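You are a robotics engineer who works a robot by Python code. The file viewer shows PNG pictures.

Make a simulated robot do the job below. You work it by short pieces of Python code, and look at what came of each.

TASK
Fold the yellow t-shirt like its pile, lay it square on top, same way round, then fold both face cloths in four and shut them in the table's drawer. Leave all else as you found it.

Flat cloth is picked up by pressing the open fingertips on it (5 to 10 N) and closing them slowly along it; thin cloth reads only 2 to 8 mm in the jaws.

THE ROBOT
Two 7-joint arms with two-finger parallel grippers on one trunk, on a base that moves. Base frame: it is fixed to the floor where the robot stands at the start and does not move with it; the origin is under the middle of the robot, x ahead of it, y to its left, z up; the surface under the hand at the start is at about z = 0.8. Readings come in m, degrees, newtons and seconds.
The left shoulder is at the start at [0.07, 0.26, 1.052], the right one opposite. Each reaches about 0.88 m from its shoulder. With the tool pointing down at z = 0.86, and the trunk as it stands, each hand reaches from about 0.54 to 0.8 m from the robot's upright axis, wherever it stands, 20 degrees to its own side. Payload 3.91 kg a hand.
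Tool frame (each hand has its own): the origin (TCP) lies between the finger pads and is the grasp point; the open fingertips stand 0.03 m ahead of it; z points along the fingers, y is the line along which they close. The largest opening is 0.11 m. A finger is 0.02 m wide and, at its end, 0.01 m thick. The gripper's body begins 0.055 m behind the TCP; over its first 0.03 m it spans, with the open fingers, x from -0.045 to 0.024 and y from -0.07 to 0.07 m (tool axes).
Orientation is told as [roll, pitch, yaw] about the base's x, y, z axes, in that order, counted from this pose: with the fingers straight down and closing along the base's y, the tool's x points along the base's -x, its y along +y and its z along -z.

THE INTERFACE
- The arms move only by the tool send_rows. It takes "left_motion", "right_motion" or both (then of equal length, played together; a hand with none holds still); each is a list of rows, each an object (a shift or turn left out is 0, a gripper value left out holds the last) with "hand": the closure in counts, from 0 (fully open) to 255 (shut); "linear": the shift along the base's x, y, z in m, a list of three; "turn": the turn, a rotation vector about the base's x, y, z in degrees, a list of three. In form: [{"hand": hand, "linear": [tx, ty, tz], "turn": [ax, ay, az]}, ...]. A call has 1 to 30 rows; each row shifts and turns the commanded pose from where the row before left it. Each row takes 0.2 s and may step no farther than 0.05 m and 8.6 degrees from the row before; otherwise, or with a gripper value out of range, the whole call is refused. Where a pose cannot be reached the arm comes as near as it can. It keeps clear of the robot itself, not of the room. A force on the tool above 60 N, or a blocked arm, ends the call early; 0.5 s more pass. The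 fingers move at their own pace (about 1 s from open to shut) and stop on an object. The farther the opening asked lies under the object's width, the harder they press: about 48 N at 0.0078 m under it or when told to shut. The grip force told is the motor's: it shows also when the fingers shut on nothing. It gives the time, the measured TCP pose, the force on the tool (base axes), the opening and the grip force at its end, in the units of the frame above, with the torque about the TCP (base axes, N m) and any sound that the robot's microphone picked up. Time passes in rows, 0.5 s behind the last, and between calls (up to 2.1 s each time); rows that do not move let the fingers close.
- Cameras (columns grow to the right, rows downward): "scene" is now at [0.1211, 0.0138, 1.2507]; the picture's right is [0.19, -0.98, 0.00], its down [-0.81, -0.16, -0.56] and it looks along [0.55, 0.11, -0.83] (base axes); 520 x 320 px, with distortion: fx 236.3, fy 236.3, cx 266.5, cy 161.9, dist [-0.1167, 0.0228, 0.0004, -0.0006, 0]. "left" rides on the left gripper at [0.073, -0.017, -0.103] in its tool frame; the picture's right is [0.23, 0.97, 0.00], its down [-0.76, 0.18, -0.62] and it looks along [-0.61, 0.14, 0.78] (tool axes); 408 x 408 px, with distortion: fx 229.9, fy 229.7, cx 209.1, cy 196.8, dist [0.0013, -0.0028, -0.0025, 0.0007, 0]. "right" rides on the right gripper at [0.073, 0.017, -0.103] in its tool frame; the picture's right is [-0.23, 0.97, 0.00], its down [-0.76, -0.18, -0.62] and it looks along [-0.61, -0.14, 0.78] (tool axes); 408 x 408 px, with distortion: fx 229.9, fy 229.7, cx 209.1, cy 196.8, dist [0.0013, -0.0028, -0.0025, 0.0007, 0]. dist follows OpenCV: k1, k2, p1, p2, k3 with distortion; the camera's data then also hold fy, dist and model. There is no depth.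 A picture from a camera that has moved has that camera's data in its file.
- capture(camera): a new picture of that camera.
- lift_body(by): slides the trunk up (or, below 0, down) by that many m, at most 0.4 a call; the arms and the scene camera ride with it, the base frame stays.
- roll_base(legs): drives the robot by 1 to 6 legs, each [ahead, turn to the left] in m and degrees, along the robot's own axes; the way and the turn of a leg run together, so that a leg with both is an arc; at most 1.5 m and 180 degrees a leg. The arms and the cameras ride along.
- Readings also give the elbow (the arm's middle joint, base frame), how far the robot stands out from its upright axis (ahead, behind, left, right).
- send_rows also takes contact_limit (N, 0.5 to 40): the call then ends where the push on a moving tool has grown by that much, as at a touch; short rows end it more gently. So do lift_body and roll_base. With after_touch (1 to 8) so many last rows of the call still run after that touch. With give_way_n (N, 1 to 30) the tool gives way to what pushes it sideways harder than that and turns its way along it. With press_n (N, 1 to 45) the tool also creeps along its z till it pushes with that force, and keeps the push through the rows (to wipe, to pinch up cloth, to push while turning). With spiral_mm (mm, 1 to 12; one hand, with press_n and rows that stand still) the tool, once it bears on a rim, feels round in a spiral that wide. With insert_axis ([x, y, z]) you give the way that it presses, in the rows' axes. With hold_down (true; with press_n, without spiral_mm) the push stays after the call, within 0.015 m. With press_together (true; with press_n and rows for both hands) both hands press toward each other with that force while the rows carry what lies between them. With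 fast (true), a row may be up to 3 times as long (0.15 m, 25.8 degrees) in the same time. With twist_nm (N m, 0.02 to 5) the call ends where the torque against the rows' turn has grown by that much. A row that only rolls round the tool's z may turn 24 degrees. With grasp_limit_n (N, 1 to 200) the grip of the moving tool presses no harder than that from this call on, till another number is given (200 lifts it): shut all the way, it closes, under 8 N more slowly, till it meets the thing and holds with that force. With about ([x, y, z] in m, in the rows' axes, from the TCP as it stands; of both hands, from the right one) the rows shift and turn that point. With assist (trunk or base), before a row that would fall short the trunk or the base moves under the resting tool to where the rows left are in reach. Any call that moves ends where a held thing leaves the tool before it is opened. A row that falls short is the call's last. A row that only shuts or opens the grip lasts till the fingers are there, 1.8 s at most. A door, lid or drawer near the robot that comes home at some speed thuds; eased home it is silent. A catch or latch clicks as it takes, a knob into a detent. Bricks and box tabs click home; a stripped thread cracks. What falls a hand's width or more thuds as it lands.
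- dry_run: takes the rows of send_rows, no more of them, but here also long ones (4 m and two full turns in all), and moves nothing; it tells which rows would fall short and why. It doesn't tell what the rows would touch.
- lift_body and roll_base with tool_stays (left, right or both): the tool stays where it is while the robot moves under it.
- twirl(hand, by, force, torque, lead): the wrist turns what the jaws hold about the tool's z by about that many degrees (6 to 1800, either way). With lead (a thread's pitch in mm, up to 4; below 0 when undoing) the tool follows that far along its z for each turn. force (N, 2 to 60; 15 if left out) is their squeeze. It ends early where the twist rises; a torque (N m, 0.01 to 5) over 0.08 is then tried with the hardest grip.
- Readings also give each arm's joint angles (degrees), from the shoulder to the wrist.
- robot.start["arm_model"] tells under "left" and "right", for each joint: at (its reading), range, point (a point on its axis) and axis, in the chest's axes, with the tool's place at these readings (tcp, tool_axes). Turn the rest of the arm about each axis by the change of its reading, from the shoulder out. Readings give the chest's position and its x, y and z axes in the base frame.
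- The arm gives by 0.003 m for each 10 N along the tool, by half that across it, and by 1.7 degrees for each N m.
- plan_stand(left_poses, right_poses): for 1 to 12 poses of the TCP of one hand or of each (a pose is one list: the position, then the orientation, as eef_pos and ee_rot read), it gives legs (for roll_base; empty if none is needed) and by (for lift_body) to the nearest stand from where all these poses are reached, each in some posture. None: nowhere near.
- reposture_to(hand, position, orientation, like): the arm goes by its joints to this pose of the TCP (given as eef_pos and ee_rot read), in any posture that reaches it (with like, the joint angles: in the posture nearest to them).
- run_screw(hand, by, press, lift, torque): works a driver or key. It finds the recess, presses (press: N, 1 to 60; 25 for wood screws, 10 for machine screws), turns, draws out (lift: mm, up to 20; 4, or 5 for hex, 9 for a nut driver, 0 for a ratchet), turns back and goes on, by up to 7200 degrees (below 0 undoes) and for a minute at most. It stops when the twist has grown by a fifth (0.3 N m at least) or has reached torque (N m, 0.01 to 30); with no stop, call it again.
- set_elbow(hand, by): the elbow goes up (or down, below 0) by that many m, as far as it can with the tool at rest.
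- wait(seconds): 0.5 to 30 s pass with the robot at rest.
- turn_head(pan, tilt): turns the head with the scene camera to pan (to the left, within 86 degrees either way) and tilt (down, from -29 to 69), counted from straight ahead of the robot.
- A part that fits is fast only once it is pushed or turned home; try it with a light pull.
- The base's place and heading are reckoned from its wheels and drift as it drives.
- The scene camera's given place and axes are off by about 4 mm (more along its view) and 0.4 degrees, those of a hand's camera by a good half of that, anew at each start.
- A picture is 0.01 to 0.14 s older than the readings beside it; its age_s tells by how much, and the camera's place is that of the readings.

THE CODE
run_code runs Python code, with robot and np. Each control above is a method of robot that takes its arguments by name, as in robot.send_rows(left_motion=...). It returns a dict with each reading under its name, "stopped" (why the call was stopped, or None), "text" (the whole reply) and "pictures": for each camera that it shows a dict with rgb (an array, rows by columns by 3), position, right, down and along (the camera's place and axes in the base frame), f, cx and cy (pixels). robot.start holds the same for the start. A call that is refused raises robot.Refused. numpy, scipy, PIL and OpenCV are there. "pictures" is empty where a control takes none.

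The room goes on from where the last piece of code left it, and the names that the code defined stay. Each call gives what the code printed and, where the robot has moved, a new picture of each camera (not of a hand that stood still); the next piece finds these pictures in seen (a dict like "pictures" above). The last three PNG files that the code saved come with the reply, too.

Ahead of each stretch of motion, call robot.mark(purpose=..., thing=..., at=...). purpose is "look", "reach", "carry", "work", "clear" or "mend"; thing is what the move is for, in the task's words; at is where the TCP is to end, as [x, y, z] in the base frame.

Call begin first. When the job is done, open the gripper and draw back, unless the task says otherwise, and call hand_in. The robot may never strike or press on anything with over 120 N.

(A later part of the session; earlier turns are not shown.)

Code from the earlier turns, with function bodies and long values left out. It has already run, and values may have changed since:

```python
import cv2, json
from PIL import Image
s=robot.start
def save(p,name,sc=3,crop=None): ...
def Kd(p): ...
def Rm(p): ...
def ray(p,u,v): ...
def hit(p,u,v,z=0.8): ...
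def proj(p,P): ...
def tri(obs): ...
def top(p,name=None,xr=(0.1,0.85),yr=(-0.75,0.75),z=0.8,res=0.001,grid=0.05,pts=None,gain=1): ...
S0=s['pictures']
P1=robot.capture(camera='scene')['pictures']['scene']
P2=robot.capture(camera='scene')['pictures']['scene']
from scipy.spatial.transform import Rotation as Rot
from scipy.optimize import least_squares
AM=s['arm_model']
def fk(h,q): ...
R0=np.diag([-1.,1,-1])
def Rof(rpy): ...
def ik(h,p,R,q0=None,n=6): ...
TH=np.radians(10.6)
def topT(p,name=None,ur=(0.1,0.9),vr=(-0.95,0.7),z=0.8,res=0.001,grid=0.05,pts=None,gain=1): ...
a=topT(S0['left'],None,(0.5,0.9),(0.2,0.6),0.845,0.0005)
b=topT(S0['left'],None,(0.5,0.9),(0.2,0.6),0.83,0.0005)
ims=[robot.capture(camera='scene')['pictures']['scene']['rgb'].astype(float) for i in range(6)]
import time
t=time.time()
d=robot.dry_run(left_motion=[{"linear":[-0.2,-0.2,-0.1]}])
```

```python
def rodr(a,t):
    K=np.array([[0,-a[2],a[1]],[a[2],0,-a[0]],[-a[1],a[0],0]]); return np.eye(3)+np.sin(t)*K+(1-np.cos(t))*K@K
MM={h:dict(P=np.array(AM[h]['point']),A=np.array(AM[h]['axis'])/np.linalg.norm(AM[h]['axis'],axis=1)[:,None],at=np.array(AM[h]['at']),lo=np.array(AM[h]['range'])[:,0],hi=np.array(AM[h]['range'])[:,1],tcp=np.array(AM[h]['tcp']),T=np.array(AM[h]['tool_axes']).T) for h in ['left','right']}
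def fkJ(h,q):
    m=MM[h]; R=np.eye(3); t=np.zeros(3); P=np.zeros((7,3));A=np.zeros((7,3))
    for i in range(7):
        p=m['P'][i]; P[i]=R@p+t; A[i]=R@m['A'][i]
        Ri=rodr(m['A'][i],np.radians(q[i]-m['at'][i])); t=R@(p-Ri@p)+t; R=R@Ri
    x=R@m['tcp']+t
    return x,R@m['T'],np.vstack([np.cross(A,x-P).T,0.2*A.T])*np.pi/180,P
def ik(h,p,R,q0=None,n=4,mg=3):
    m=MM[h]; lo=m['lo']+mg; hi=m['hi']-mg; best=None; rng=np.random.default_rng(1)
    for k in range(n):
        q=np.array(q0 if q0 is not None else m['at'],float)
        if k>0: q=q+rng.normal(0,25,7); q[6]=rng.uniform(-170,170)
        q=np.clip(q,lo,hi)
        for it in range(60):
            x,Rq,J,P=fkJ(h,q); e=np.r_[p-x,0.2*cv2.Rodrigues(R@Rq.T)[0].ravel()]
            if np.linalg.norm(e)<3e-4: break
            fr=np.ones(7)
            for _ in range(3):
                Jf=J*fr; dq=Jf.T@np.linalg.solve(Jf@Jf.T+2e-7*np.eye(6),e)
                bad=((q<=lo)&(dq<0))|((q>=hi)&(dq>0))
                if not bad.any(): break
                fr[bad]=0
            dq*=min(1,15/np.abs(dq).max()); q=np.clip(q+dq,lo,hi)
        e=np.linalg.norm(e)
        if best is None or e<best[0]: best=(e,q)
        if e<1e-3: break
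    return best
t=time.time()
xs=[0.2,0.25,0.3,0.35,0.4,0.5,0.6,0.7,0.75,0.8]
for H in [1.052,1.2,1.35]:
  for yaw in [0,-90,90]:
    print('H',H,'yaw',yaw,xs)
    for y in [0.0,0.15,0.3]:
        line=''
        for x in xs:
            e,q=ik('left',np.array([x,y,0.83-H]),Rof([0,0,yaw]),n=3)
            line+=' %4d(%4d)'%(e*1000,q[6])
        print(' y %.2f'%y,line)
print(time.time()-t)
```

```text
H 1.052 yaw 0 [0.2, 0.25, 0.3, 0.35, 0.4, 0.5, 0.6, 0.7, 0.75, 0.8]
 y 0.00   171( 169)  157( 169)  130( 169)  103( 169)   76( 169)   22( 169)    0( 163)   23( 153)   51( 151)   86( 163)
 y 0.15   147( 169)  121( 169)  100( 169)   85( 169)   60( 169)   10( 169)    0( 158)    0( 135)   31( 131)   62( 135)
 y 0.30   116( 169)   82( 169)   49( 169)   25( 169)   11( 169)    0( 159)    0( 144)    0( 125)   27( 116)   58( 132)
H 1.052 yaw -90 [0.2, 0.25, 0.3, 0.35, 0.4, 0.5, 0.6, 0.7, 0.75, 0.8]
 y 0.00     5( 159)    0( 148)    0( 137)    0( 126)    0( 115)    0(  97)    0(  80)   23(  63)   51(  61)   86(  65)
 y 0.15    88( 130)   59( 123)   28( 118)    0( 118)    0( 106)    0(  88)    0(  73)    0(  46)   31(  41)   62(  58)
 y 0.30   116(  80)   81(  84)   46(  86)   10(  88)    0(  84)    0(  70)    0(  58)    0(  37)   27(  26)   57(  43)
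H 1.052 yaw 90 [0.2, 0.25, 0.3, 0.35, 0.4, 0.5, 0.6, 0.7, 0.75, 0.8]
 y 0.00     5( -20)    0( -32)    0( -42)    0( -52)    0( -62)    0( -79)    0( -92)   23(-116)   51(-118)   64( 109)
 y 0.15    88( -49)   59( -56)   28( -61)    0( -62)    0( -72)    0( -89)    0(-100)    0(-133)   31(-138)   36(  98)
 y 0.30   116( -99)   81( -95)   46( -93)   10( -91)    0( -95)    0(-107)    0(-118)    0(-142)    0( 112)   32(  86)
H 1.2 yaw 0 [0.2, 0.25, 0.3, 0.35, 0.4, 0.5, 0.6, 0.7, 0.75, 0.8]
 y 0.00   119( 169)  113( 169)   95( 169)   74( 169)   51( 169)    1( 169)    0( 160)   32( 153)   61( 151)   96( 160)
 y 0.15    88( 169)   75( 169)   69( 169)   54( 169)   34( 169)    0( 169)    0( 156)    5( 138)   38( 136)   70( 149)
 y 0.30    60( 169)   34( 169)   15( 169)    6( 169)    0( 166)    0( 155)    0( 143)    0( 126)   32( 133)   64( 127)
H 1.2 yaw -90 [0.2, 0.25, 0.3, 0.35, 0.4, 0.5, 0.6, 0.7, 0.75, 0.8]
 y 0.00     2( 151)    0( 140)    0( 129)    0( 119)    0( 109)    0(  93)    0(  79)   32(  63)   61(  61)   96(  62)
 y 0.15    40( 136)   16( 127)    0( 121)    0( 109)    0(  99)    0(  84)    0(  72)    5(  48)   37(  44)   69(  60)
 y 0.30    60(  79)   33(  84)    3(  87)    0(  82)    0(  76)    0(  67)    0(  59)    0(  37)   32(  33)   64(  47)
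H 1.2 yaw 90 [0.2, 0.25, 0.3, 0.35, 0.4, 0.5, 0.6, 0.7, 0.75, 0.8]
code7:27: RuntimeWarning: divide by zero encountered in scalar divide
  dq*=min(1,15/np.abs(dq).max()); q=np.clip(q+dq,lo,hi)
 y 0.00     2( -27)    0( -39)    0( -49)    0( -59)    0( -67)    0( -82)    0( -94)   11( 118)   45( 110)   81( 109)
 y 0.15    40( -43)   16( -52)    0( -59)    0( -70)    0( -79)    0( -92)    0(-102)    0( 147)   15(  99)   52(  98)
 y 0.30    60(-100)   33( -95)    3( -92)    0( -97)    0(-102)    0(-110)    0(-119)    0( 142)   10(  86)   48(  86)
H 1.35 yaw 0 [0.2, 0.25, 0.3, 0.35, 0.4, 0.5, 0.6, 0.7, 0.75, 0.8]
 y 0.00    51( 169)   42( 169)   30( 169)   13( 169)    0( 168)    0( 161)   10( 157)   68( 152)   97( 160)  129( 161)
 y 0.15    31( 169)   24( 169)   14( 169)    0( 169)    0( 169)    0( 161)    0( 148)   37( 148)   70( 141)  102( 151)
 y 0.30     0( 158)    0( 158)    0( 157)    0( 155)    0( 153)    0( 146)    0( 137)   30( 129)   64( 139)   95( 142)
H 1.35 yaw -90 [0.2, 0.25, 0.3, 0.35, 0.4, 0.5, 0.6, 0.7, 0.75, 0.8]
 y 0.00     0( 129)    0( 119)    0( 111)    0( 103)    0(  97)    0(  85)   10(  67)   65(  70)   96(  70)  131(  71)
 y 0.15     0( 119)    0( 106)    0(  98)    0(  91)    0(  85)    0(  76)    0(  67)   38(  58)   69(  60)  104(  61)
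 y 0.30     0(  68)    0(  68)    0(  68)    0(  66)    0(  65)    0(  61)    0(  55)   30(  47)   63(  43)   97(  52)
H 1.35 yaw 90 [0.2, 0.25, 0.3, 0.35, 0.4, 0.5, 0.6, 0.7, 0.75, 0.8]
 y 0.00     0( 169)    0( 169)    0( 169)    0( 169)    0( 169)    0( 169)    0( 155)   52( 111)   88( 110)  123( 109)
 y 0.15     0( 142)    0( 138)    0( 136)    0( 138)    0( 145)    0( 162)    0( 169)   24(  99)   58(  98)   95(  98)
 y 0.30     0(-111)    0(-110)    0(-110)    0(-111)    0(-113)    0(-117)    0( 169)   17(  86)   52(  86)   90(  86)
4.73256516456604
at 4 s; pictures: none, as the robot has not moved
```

```python
import datetime; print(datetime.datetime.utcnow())
def T(p): 
    p=np.array(p,float); c,s_=np.cos(TH),np.sin(TH); o=p.copy(); o[0]=c*p[0]+s_*p[1]; o[1]=-s_*p[0]+c*p[1]; return o
def B(p):
    p=np.array(p,float); c,s_=np.cos(TH),np.sin(TH); o=p.copy(); o[0]=c*p[0]-s_*p[1]; o[1]=s_*p[0]+c*p[1]; return o
a=topT(S0['scene'],None,(0.15,0.85),(-0.35,0.3),0.803,0.0008)
b=topT(P2,None,(0.15,0.85),(-0.35,0.3),0.803,0.0008)
Image.fromarray(np.hstack([a,b])).save('a.png')
a=topT(S0['right'],None,(0.25,0.55),(-0.4,0.0),0.803,0.0005)
b=topT(S0['left'],None,(0.4,0.7),(0.0,0.4),0.803,0.0005)
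Image.fromarray(np.hstack([a,b])).save('b.png')
```

```text
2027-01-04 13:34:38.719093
Traceback (most recent call last):
  File "code8", line 12, in <module>
    Image.fromarray(np.hstack([a,b])).save('b.png')
                    ~~~~~~~~~^^^^^^^
ValueError: all the input array dimensions except for the concatenation axis must match exactly, but along dimension 0, the array at index 0 has size 601 and the array at index 1 has size 600
at 4 s; pictures: a.png
```

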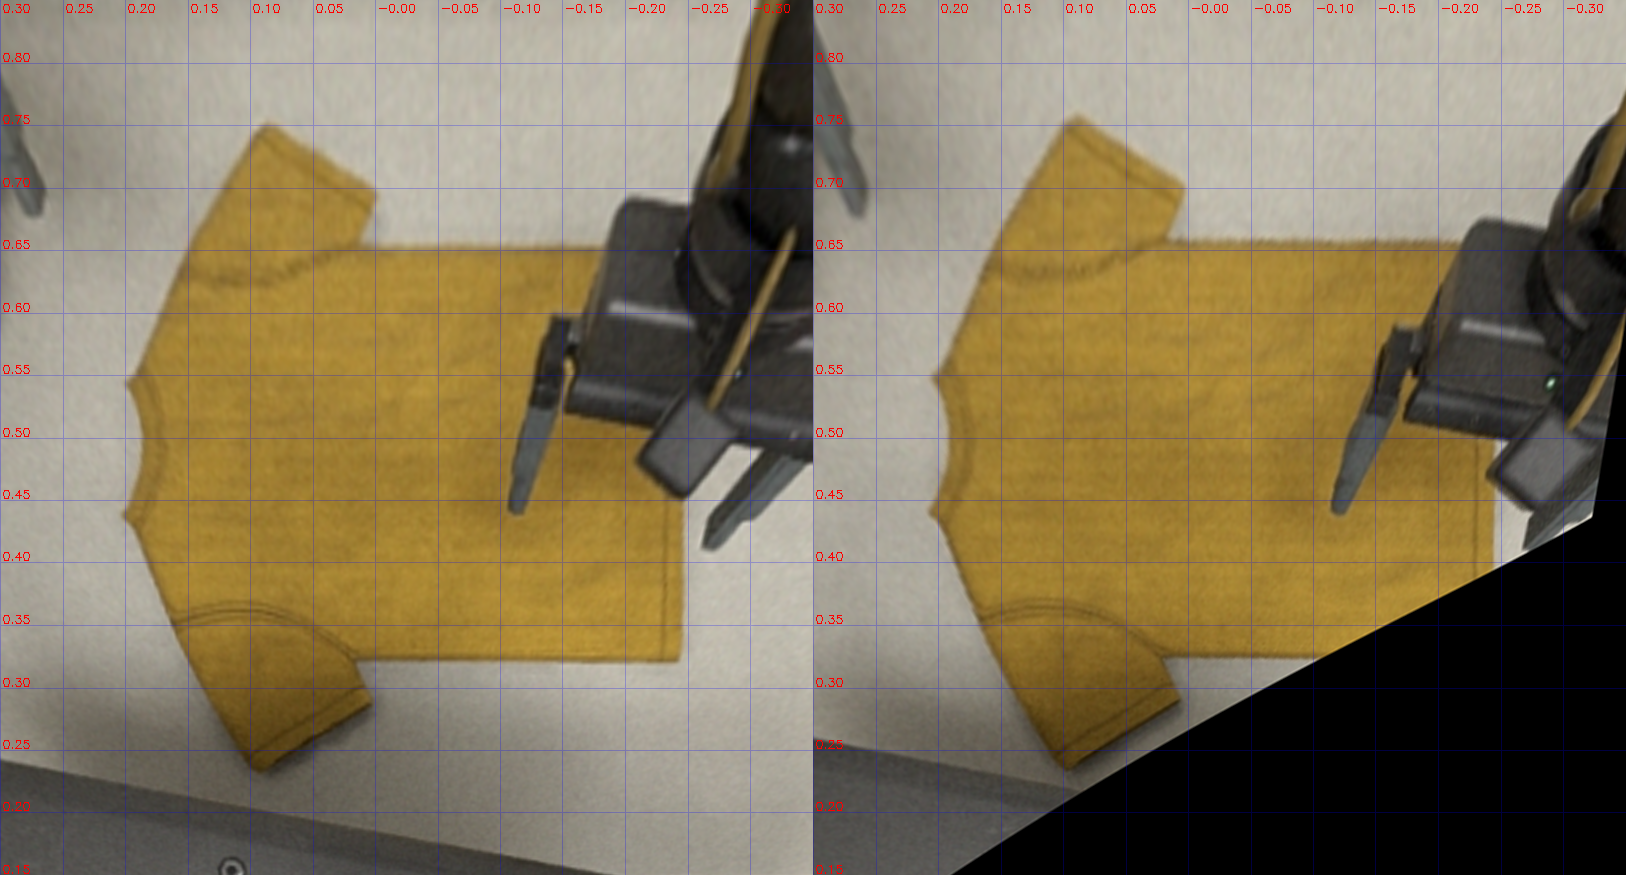

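```python
RzT=Rot.from_euler('z',TH).as_matrix()
def RT(yaw,lu=0,lv=0):
    return RzT@Rot.from_rotvec(np.radians([-lv,lu,0])).as_matrix()@Rot.from_euler('z',yaw,degrees=True).as_matrix()@R0
def pose(w):
    # w = (u,v,ztip,yaw,lu,lv)
    R=RT(*w[3:6]); return B(w[:3])-0.03*R[:,2],R
def pl(w):
    p,R=pose(w); return [float(x) for x in list(p)+list(Rot.from_matrix(R@R0).as_euler('xyz',degrees=True))]
near_L=[(0.275,0.078,0.8,-90,0,0),(0.406,0.078,0.9,-90,10,0),(0.52,0.078,0.815,-90,30,0)]
near_R=[(0.335,-0.21,0.8,0,0,0),(0.406,-0.19,0.86,0,10,0),(0.475,-0.19,0.815,0,30,0)]
near_R2=[(0.335,-0.21,0.8,180,0,0),(0.406,-0.19,0.86,180,10,0),(0.475,-0.19,0.815,180,30,0)]
far_L=[(0.715,0.072,0.8,-90,0,0),(0.572,0.072,0.9,-90,-10,0),(0.46,0.072,0.825,-90,-30,0)]
far_R=[(0.645,-0.21,0.8,0,0,0),(0.572,-0.19,0.86,0,-10,0),(0.50,-0.19,0.815,0,-30,0)]
for L,Rr in [(near_L,near_R),(near_L,near_R2),(far_L,far_R),(near_L+far_L,near_R+far_R)]:
    r=robot.plan_stand(left_poses=[pl(w) for w in L],right_poses=[pl(w) for w in Rr]); print(r if r is None else r.get('text'))
def chk(h,ws,H,bx=0,by=0,hd=0,q0=None):
    # base at base-frame bx,by heading hd
    Rb=Rot.from_euler('z',hd,degrees=True).as_matrix(); out=[]
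    for w in ws:
        p,R=pose(w); e,q=ik(h,Rb.T@(p-[bx,by,H]),Rb.T@R,q0,n=4); q0=q; out.append((int(e*1000),[int(a) for a in q]))
    return out
for H,bx,hd in [(1.3,0,0),(1.35,0,0),(1.2,-0.1,10.6),(1.15,-0.15,10.6),(1.15,0,10.6),(1.15,0,0)]:
    print(H,bx,hd)
    for nm,h,ws in [('nL','left',near_L),('nR','right',near_R),('nR2','right',near_R2),('fL','left',far_L),('fR','right',far_R)]:
        print('  ',nm,chk(h,ws,H,bx,0,hd))
```

```text
legs: [[0.075, 0.0]]
by: 0.2
legs: [[0.075, 0.0]]
by: 0.2
legs: [[0.15, 0.0]]
by: 0.2
legs: [[0.15, 0.0]]
by: 0.3
1.3 0 0
   nL [(0, [76, 3, -132, 127, -61, -36, 130]), (0, [95, 19, -123, 116, -56, 0, 103]), (0, [82, 4, -137, 54, -56, 46, 65])]
   nR [(0, [67, 21, -105, 111, -75, -27, 169]), (0, [76, 14, -100, 94, -80, -4, 159]), (6, [76, -14, -144, 31, -72, 52, 127])]
   nR2 [(0, [89, 6, -142, 114, -40, -19, -1]), (0, [97, 3, -137, 99, -43, 9, -7]), (6, [76, -14, -144, 31, -72, 52, -52])]
   fL [(11, [74, -4, -144, 17, -47, 39, 57]), (0, [82, 23, -100, 94, -75, -17, 81]), (0, [77, 7, -126, 116, -81, -53, 129])]
   fR [(15, [74, -13, -144, 18, -48, 36, 135]), (0, [80, 8, -105, 71, -65, -12, 142]), (0, [71, 17, -111, 100, -51, -49, 151])]
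1.35 0 0
   nL [(0, [69, 5, -133, 118, -56, -38, 119]), (0, [89, 17, -125, 111, -54, -3, 99]), (0, [74, 0, -143, 41, -53, 51, 62])]
   nR [(0, [77, 11, -133, 105, -47, -23, 169]), (0, [85, 6, -128, 91, -53, 4, 164]), (18, [70, -14, -144, 28, -66, 48, 129])]
   nR2 [(0, [81, 6, -142, 106, -39, -21, -7]), (0, [89, 2, -137, 93, -44, 7, -11]), (18, [70, -14, -144, 28, -66, 48, -50])]
   fL [(26, [66, -6, -144, 8, -43, 39, 56]), (0, [69, 23, -86, 87, -80, -28, 72]), (0, [60, 16, -109, 106, -81, -64, 107])]
   fR [(30, [65, -15, -144, 6, -46, 36, 131]), (44, [69, -15, -91, 5, -70, -6, 99]), (0, [35, 22, -65, 93, -40, -64, 96])]
1.2 -0.1 10.6
   nL [(0, [96, 0, -123, 117, -56, -8, 112]), (0, [107, 2, -122, 88, -59, 28, 85]), (57, [86, -15, -144, 26, -66, 66, 51])]
   nR [(2, [79, 35, -97, 115, -81, -13, 169]), (0, [92, 25, -103, 92, -81, 10, 156]), (18, [88, -1, -144, 35, -77, 58, 122])]
   nR2 [(0, [106, 21, -143, 118, -40, -6, -3]), (0, [110, 15, -141, 98, -44, 24, -11]), (17, [88, -1, -144, 35, -77, 58, -57])]
   fL [(93, [86, -10, -144, 25, -35, 37, 68]), (0, [103, -6, -131, 59, -53, 23, 72]), (0, [99, -2, -130, 102, -55, -27, 103])]
   fR [(28, [86, 0, -144, 27, -47, 41, 138]), (0, [98, 15, -121, 69, -58, 9, 146]), (0, [93, 26, -123, 104, -49, -33, 162])]
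1.15 -0.15 10.6
   nL [(0, [104, 1, -121, 112, -55, 2, 106]), (0, [111, -3, -127, 73, -60, 40, 77]), (80, [90, -14, -144, 23, -64, 68, 52])]
   nR [(0, [106, 27, -130, 111, -54, 2, 169]), (0, [109, 17, -130, 85, -61, 30, 155]), (44, [90, -3, -144, 27, -81, 61, 113])]
   nR2 [(0, [113, 21, -144, 112, -41, 4, -7]), (0, [115, 12, -143, 87, -46, 35, -17]), (44, [91, -2, -144, 28, -81, 61, -64])]
   fL [(122, [84, -15, -144, 9, -38, 46, 62]), (0, [97, -20, -142, 18, -64, 46, 50]), (0, [85, 7, -95, 90, -80, -34, 82])]
   fR [(54, [92, 2, -144, 30, -43, 41, 140]), (0, [103, 8, -134, 54, -53, 26, 143]), (0, [102, 24, -129, 97, -45, -21, 160])]
1.15 0 10.6
   nL [(0, [104, -6, -121, 140, -56, -14, 138]), (0, [115, 8, -117, 115, -55, 23, 104]), (0, [99, -9, -143, 57, -57, 63, 66])]
   nR [(0, [112, 15, -143, 140, -40, -16, -163]), (14, [123, 12, -144, 124, -36, 15, -169]), (0, [106, 8, -144, 84, -49, 49, 161])]
   nR2 [(0, [113, 15, -144, 140, -40, -16, 16]), (0, [121, 16, -140, 122, -40, 16, 5]), (0, [106, 8, -144, 84, -49, 49, -18])]
   fL [(20, [89, -14, -144, 23, -55, 45, 55]), (0, [101, 9, -100, 89, -79, 1, 80]), (0, [99, -1, -117, 126, -81, -32, 130])]
   fR [(0, [103, 8, -144, 68, -43, 30, 156]), (0, [112, 19, -128, 101, -54, 4, 169]), (0, [105, 18, -131, 128, -58, -38, -165])]
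1.15 0 0
   nL [(25, [116, -14, -144, 141, -27, -15, 140]), (0, [131, 9, -144, 126, -28, 20, 114]), (0, [105, 8, -144, 79, -45, 53, 81])]
   nR [(1, [115, 2, -144, 131, -33, -8, -169]), (5, [97, 15, -100, 106, -81, 14, 169]), (0, [95, -7, -130, 55, -81, 50, 132])]
   nR2 [(0, [112, 7, -137, 131, -41, -8, 9]), (0, [118, 5, -134, 111, -43, 23, 0]), (0, [102, -8, -144, 65, -56, 59, -29])]
   fL [(0, [97, 1, -144, 46, -50, 40, 66]), (0, [116, 18, -125, 106, -58, 7, 95]), (0, [108, -2, -133, 137, -70, -34, 147])]
   fR [(0, [96, -9, -144, 43, -49, 42, 145]), (0, [109, 5, -125, 87, -53, 10, 162]), (5, [113, -2, -144, 119, -37, -30, -169])]
at 4 s; pictures: scene
```

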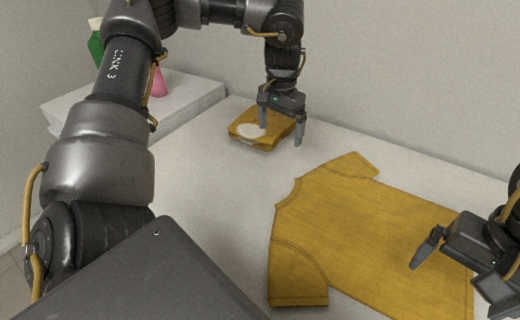

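```python
ST={}
def upd(r):
    global last
    for k,v in r.items():
        if k not in('pictures','text'): ST[k]=v
    last=r; return r
def cur(h):
    R=Rof(ST[h+'_ee_rot']); return np.array(ST[h+'_eef_pos'],float),R
def tipT(h):
    p,R=cur(h); return T(p+0.03*R[:,2])
def brief(r=None):
    r=r or last
    if r.get('stopped'): print('STOPPED:',r['stopped'])
    for h in ['left','right']:
        print(h,'tipT',np.round(tipT(h),4),'rot',ST[h+'_ee_rot'],'F',ST[h+'_contact_force'],'w',ST[h+'_gripper_width'],'g',ST[h+'_grasp_force'],'q',[int(a) for a in ST[h+'_joint angles']])
    known=('clock','left_','right_','trunk travel','robot x','stands out','chest','head pan')
    ex=[l for l in r['text'].split('\n') if not l.startswith(known)]
    print('t',ST['clock'],'base',ST['robot x, y, heading'],'H',ST['chest position'][2],ex)
robot.mark(purpose="reach",thing="yellow t-shirt",at=[0.379,-0.077,1.16])
upd(robot.lift_body(by=0.22))
upd(robot.turn_head(pan=10.6,tilt=62))
brief()
def cap(c='scene',n=1):
    ps=[robot.capture(camera=c)['pictures'][c] for i in range(n)]
    p=dict(ps[-1]); p['rgb']=np.mean([q['rgb'].astype(float) for q in ps],0).astype(np.uint8); return p
P3=cap('scene',3); L3=cap('left',2); R3=cap('right',2)
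save(P3,'a.png',3); save(L3,'b.png',3)
```

```text
left tipT [0.5704 0.2743 1.1236] rot [0.0, 0.0, 0.0] F [0.0, 0.1, -0.1] w 0.11 g 0.1 q [131, 42, -128, 102, -75, 26, 142]
right tipT [ 0.3586 -0.1446  1.13  ] rot [0.0, 0.0, 0.0] F [0.1, 0.1, -0.1] w 0.11 g 0.0 q [141, 7, -121, 126, -41, 28, -152]
t 8.5 base [0.0013, 0.0009, -0.1] H 1.2721 []
at 8 s; pictures: scene, right, left, a.png, b.png
```

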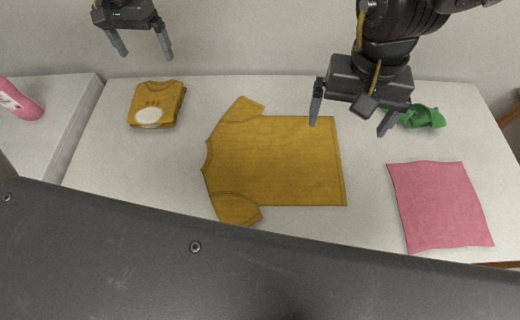

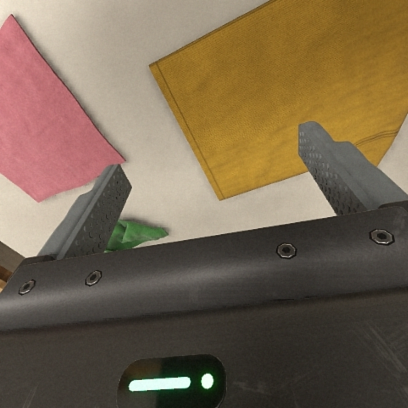

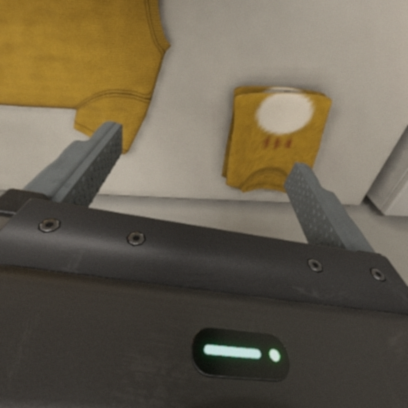

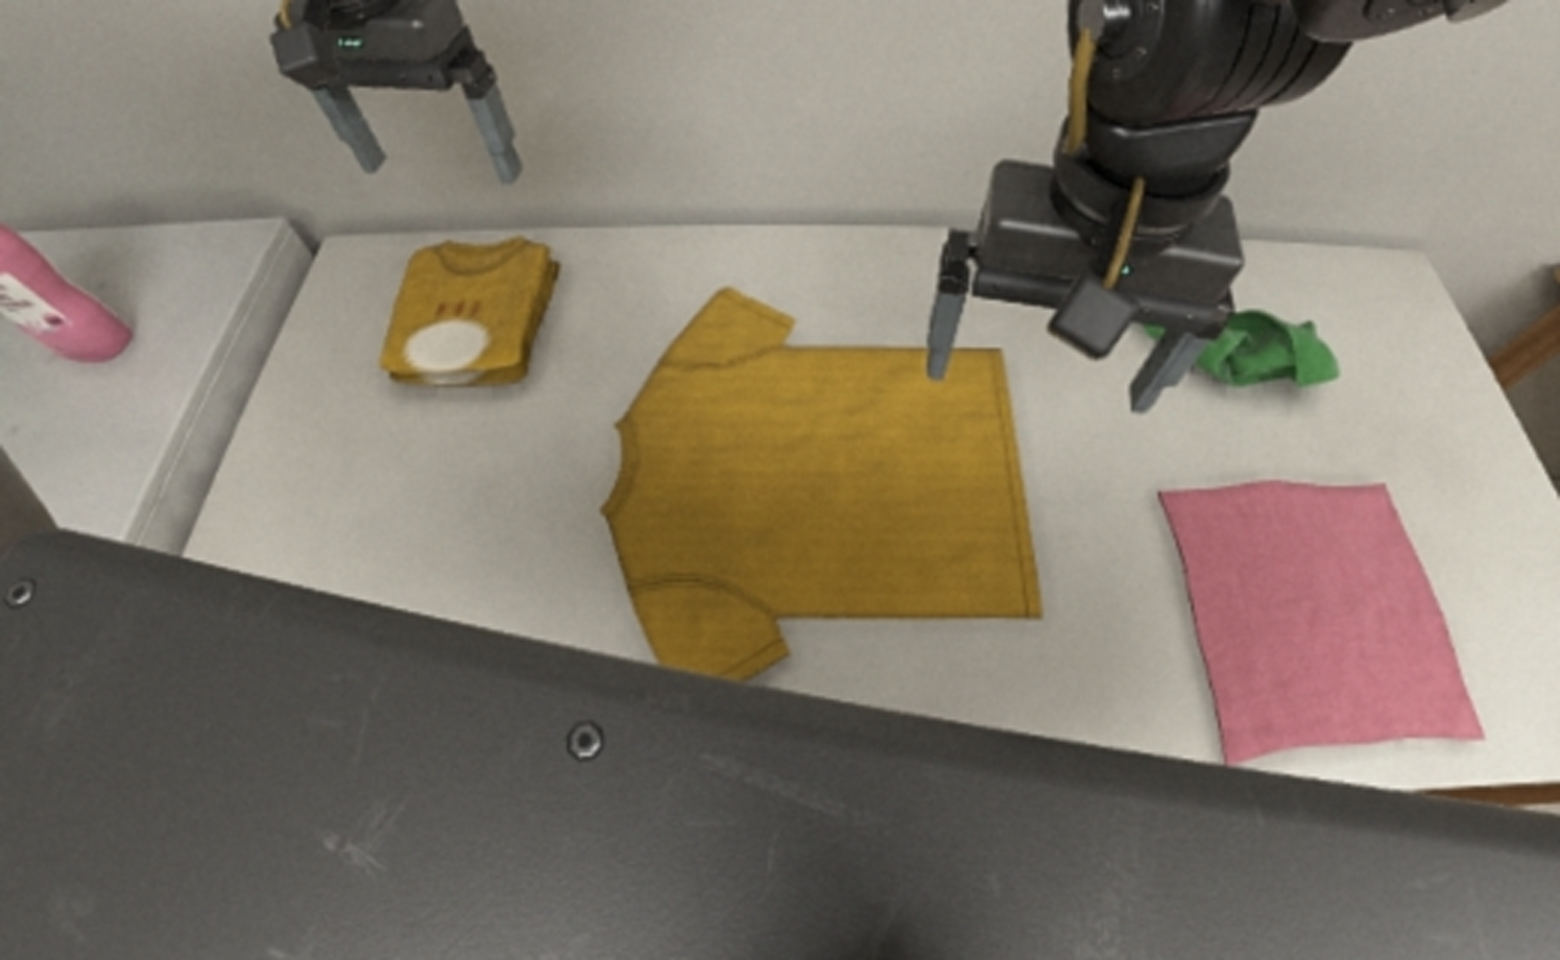

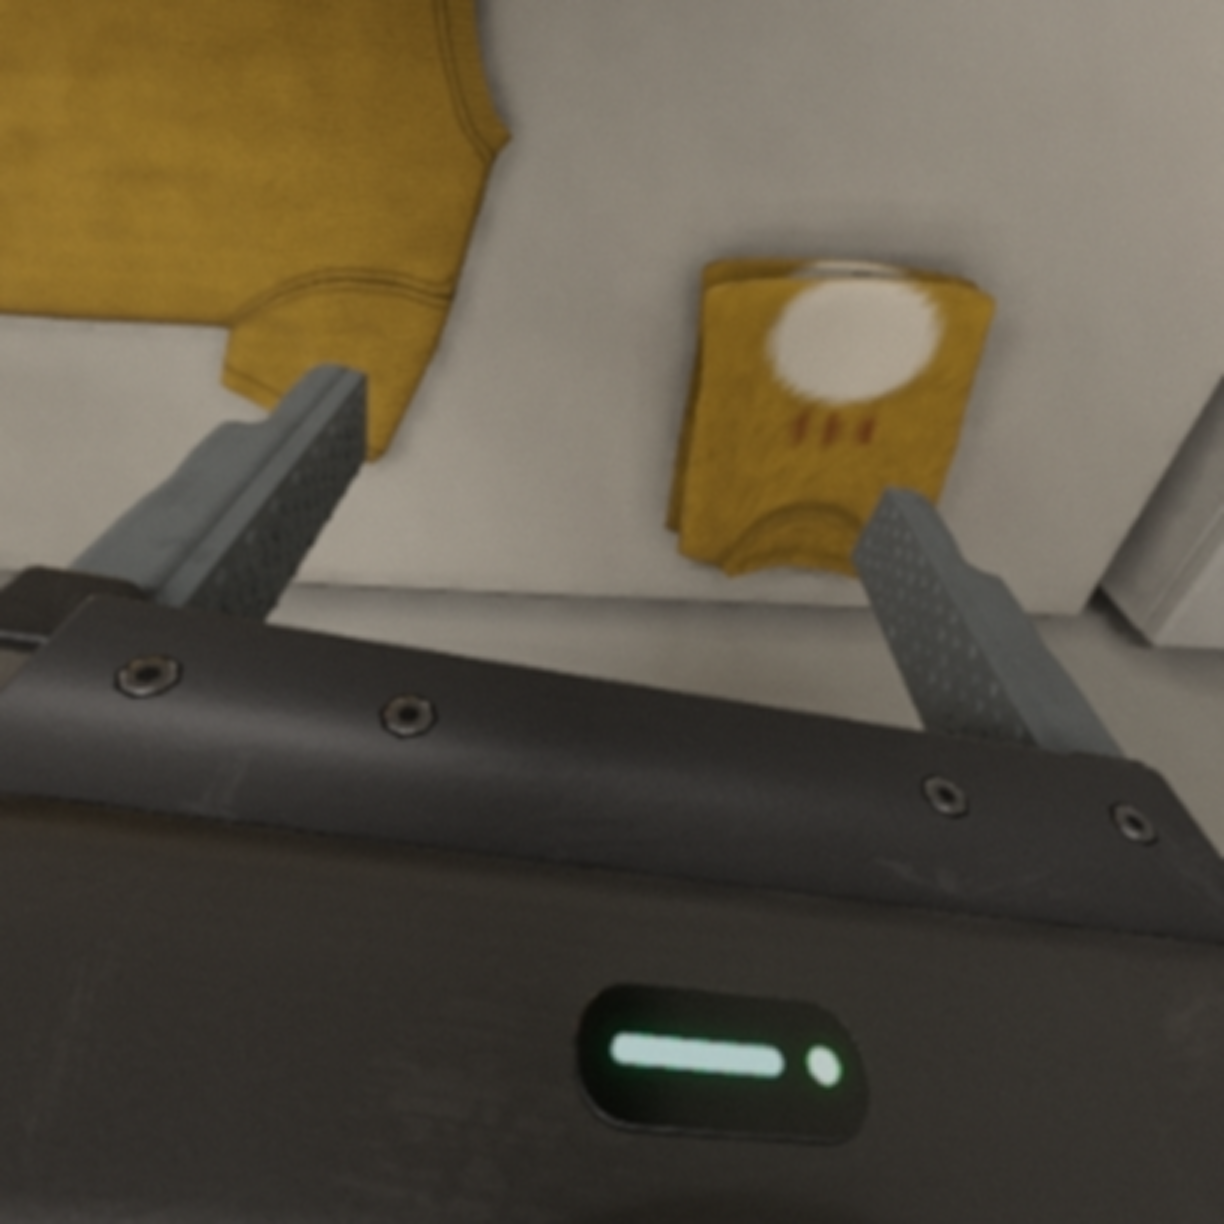

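```python
def c3(x): return x/3-0.33
for nm,o in [('hem near',[(P3,c3(1041),c3(617)),(S0['scene'],c3(1136),c3(613)),(S0['right'],104,105),(R3,149,66),(P1,c3(643),c3(502))]),
             ('hem far',[(P3,c3(1001),c3(350)),(R3,220,200)]),
             ('collar far',[(P3,c3(615),c3(425)),(L3,c3(511),c3(137)),(S0['left'],139,73)]),
             ('pile near left',[(P3,c3(381),c3(364)),(L3,c3(995),c3(301)),(S0['scene'],c3(283),c3(308))]),
             ('pile near right',[(P3,c3(521),c3(361)),(L3,c3(707),c3(288)),(S0['left'],254,158)]),
             ('pile far right',[(P3,c3(550),c3(247)),(L3,c3(680),c3(550))]),
             ('oval',[(P3,c3(446),c3(345)),(L3,c3(856),c3(338))]),
             ('mid red',[(P3,c3(458),c3(308)),(L3,c3(832),c3(429))]),
             ('table far left',[(P3,c3(325),c3(238)),(L3,c3(1080),c3(612))])]:
    X,res=tri(o); print(nm,np.round(T(X),4),res)
a=topT(L3,None,(0.5,0.9),(0.2,0.6),0.845,0.0005)
b=topT(P3,None,(0.5,0.9),(0.2,0.6),0.845,0.0005)
Image.fromarray(np.hstack([a,b])).save('a.png')
topT(P3,'b.png',(0.1,0.9),(-0.95,0.65),0.803)
```

```text
hem near [ 0.3135 -0.2383  0.8134] [array([-0.3,  1.7]), array([0.7, 1.6]), array([-0.3,  2.5]), array([0.3, 1.1]), array([-2.2, -0.5])]
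hem far [ 0.5783 -0.2162  0.8903] [array([0.1, 0.3]), array([0.4, 0.4])]
collar far [0.544  0.205  0.7942] [array([-1.2,  1.2]), array([-1.2,  2.2]), array([-2.,  1.])]
pile near left [0.6089 0.4845 0.8329] [array([-1.3,  0.4]), array([-4.8,  1.8]), array([-1.3,  0. ])]
pile near right [0.6109 0.3193 0.8271] [array([-2.1,  1.1]), array([-2.1,  2.1]), array([-3.3,  0.6])]
pile far right [0.8094 0.3226 0.8134] [array([-0.9,  1. ]), array([-1.6,  1.6])]
oval [0.632  0.4098 0.8357] [array([-1.5,  0.6]), array([-3. ,  1.4])]
mid red [0.693  0.4115 0.8311] [array([-1.2,  0.6]), array([-2.2,  1.1])]
table far left [0.8566 0.6642 0.809 ] [array([-1.5, -0.1]), array([-2.7, -0.2])]
at 8 s; pictures: a.png, b.png
```

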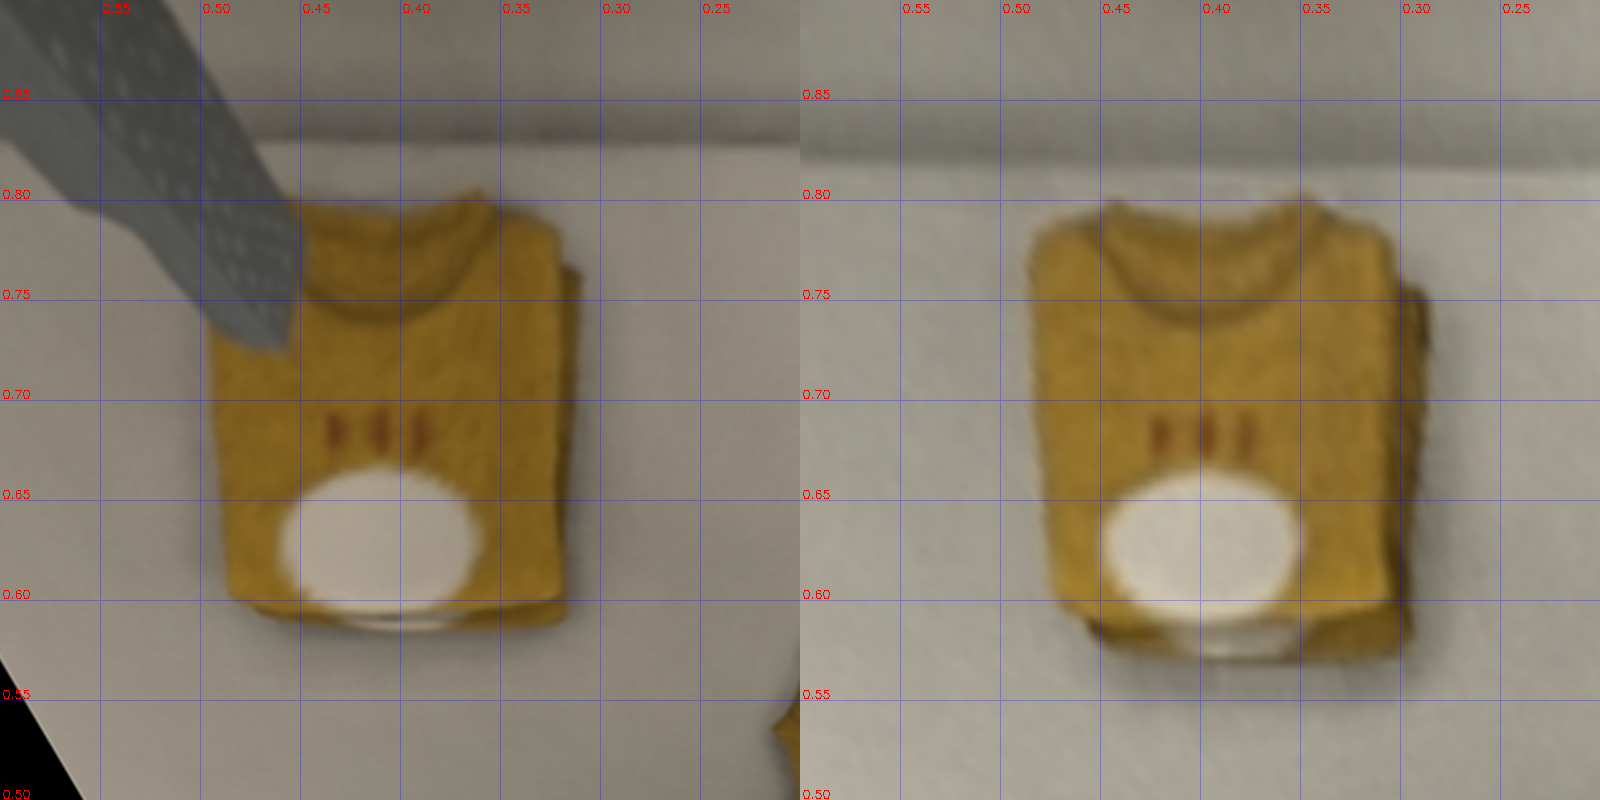

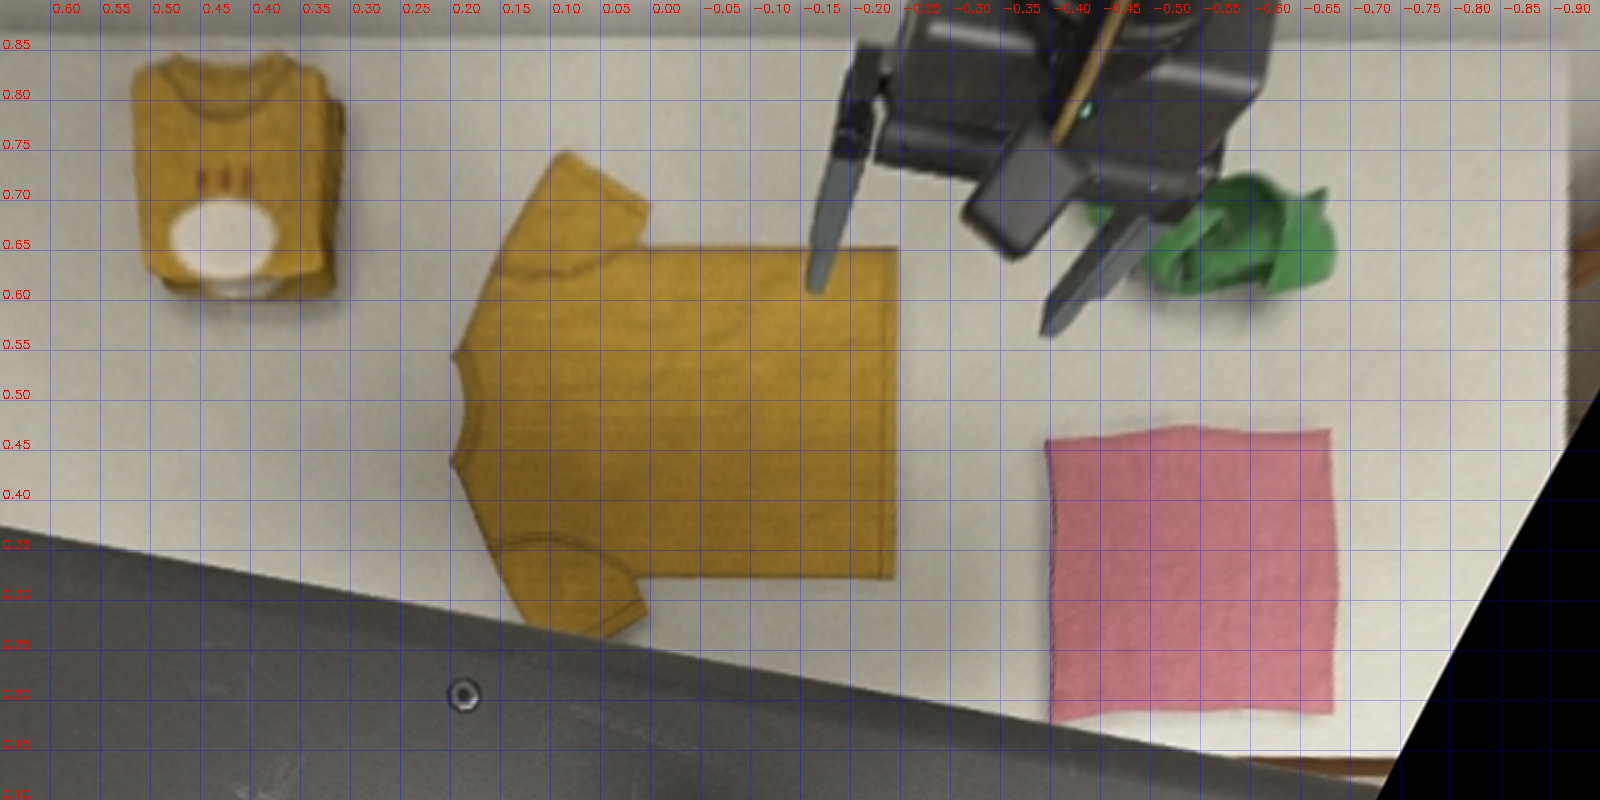

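```python
from scipy.interpolate import PchipInterpolator, CubicSpline
W={'left':None,'right':None}
def params(h,yaw_near):
    p,R=cur(h); M=RzT.T@R@R0   # = tilt*Rz(yaw)
    zz=M[:,2]; ax=np.cross([0,0,1],zz); n=np.linalg.norm(ax); rv=ax/n*np.arctan2(n,zz[2]) if n>1e-9 else np.zeros(3)
    Y=Rot.from_rotvec(rv).as_matrix().T@M; yaw=np.degrees(np.arctan2(Y[1,0],Y[0,0]))
    yaw=yaw+360*np.round((yaw_near-yaw)/360)
    return np.r_[tipT(h),yaw,np.degrees(rv[1]),-np.degrees(rv[0])]
YAW={'left':-10.6,'right':-10.6}; OPEN={'left':0.11,'right':0.11}
def cnt(o): return int(round(np.clip((0.11-o)/0.11*255,0,255)))
def plan(L=None,R=None,v=0.03,w=7.0,n=None,ease=True,segs=None):
    # waypoints (u,v,ztip,yaw,lu,lv,opening); both lists of equal length
    P={}
    for h,ws in (('left',L),('right',R)):
        if ws is None: continue
        w0=np.r_[params(h,YAW[h]),OPEN[h]]; A=[w0]
        for x in ws: A.append(np.array([A[-1][i] if (i>=len(x) or x[i] is None) else x[i] for i in range(7)],float))
        P[h]=np.array(A)
    m=len(next(iter(P.values())))
    d=np.zeros(m-1)
    for h,A in P.items():
        for i in range(m-1):
            (p0,Ra),(p1,Rb)=pose(A[i]),pose(A[i+1])
            ang=np.hypot(abs(A[i+1,3]-A[i,3]),np.hypot(*(A[i+1,4:6]-A[i,4:6])))
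            d[i]=max(d[i],np.linalg.norm(p1-p0)/v,ang/w,abs(A[i+1,6]-A[i,6])/0.022,0.3)
    if segs is not None: d=np.array(segs,float)
    t=np.r_[0,np.cumsum(d)]; N=n or int(np.ceil(t[-1]))+(2 if ease else 0)
    while True:
        sp=np.ones(N)
        if ease and N>=5: sp[0]=sp[-1]=0.35; sp[1]=sp[-2]=0.75
        ts=np.r_[0,np.cumsum(sp)]/sp.sum()*t[-1]; out={}; ok=True; S={}
        for h,A in P.items():
            X=PchipInterpolator(t,A)(ts) if m>2 else A[0]+np.outer(ts/t[-1],A[1]-A[0])
            rows=[]; ps=[pose(x) for x in X]
            for i in range(N):
                dl=ps[i+1][0]-ps[i][0]; tr=np.degrees(Rot.from_matrix(ps[i+1][1]@ps[i][1].T).as_rotvec())
                if np.linalg.norm(dl)>0.0495 or np.linalg.norm(tr)>8.5: ok=False
                row={'linear':[float(a) for a in dl],'turn':[float(a) for a in tr]}
                if np.ptp(A[:,6])>1e-6: row['hand']=cnt(X[i+1,6])
                rows.append(row)
            out[h+'_motion']=rows; S[h]=X
        if ok: return out,S
        N+=1
def dry(L=None,R=None,**k):
    out,S=plan(L,R,**k); N=len(next(iter(out.values())))
    if N>30:
        o2={}
        for key,rows in out.items():
            g=int(np.ceil(N/30)); o2[key]=[]
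            for i in range(0,N,g):
                Rr=Rot.identity()
                for r_ in rows[i:i+g]: Rr=Rot.from_rotvec(r_['turn'],degrees=True)*Rr
                o2[key].append({'linear':[float(a) for a in np.sum([r_['linear'] for r_ in rows[i:i+g]],0)],'turn':[float(a) for a in Rr.as_rotvec(degrees=True)]})
        out=o2
    t=robot.dry_run(**out)['text']; print(N,'rows:',t); return t
def go(L=None,R=None,kw={},quiet=False,still=0,**k):
    out,S=plan(L,R,**k)
    for key in out: out[key]+= [{} for i in range(still)]
    N=len(next(iter(out.values()))); nc=int(np.ceil(N/30)); sz=int(np.ceil(N/nc))
    for i in range(0,N,sz):
        r=upd(robot.send_rows(**{key:rows[i:i+sz] for key,rows in out.items()},**kw))
        for h,X in S.items(): j=min(i+sz,len(X)-1); YAW[h]=X[j,3]; OPEN[h]=X[j,6]
        if r['stopped']: break
    if not quiet: brief()
    return r
def mark(purpose,thing,w): robot.mark(purpose=purpose,thing=thing,at=[float(a) for a in np.round(pose(list(w[:6])+[0]*(6-len(w[:6])))[0],3)])
print(params('left',0),params('right',0))
aL=[(0.36,0.15,0.92,-75,0,0,0.06),(0.283,0.078,0.83,-90,0,0,0.05)]
aR=[(0.34,-0.20,0.90,-160,0,0,0.06),(0.337,-0.208,0.83,-180,0,0,0.05)]
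dry(aL,aR)
dry(aL+[(0.305,0.078,0.8),(0.406,0.078,0.89,-90,10,0),(0.505,0.078,0.812,-90,30,0),(0.56,0.078,0.83)],aR+[(0.337,-0.185,0.8),(0.406,-0.185,0.86,-180,15,0),(0.47,-0.185,0.812,-180,35,0),(0.5,-0.185,0.83)])
```

```text
[  0.5703834    0.27425731   1.1236     -10.6          0.
  -0.        ] [  0.3586137   -0.14463563   1.13       -10.6          0.
  -0.        ]
29 rows: every row is in reach
42 rows: right hand would fall short: row 20, 21 (row 20: joint 3 at its end (1 is at the shoulder); short by 0.027 m and 2.0 degrees; another posture of the arm reaches the last pose; with assist the robot looks for a place from which the rows are in reach)
at 8 s; pictures: scene
```

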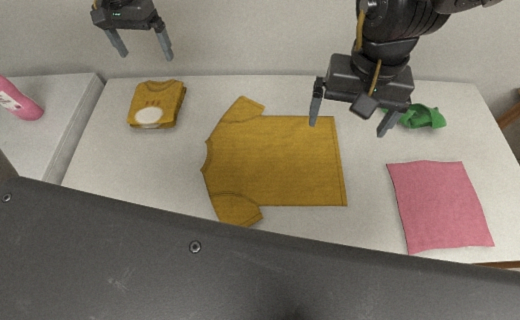

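```python
mark("reach","yellow t-shirt",aL[-1])
go(aL,aR,v=0.035,w=7.5)
L4=cap('left',2);R4=cap('right',2)
def overlay(p,pts,name=None,sc=2):
    im=cv2.resize(p['rgb'],None,fx=sc,fy=sc,interpolation=cv2.INTER_CUBIC)
    for q in pts:
        uv=proj(p,B(q))[0]; cv2.circle(im,(int((uv[0]+.5)*sc),int((uv[1]+.5)*sc)),4,(0,0,255),-1)
    if name: Image.fromarray(im).save(name)
    return im
def hs(ims,name):
    H=max(i.shape[0] for i in ims); Image.fromarray(np.hstack([np.pad(i,((0,H-i.shape[0]),(0,4),(0,0))) for i in ims])).save(name)
hs([overlay(L4,[(0.258,0.078,0.803),(0.308,0.078,0.803)]),overlay(R4,[(0.337,-0.233,0.803),(0.337,-0.183,0.803)])],'a.png')
hs([topT(L4,None,(0.18,0.45),(-0.05,0.22),0.803,0.0004,0.02),topT(R4,None,(0.2,0.47),(-0.35,-0.08),0.803,0.0004,0.02)],'b.png')
```

```text
left tipT [0.2827 0.0782 0.8302] rot [0.0, -0.2, -79.5] F [0.0, 0.2, -0.1] w 0.0499 g 0.0 q [83, 2, -128, 136, -65, -31, 139]
right tipT [ 0.3365 -0.2084  0.8299] rot [-0.1, 0.0, -169.3] F [0.0, 0.1, 0.1] w 0.0499 g 0.2 q [88, 14, -125, 121, -58, -18, 0]
t 14.6 base [0.0013, 0.0009, -0.1] H 1.2731 ["left joints allow a turn about the tool's z of: [310.0, -30.0]", "right joints allow a turn about the tool's z of: [170.0, -170.0]"]
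at 15 s; pictures: scene, right, left, a.png, b.png
```

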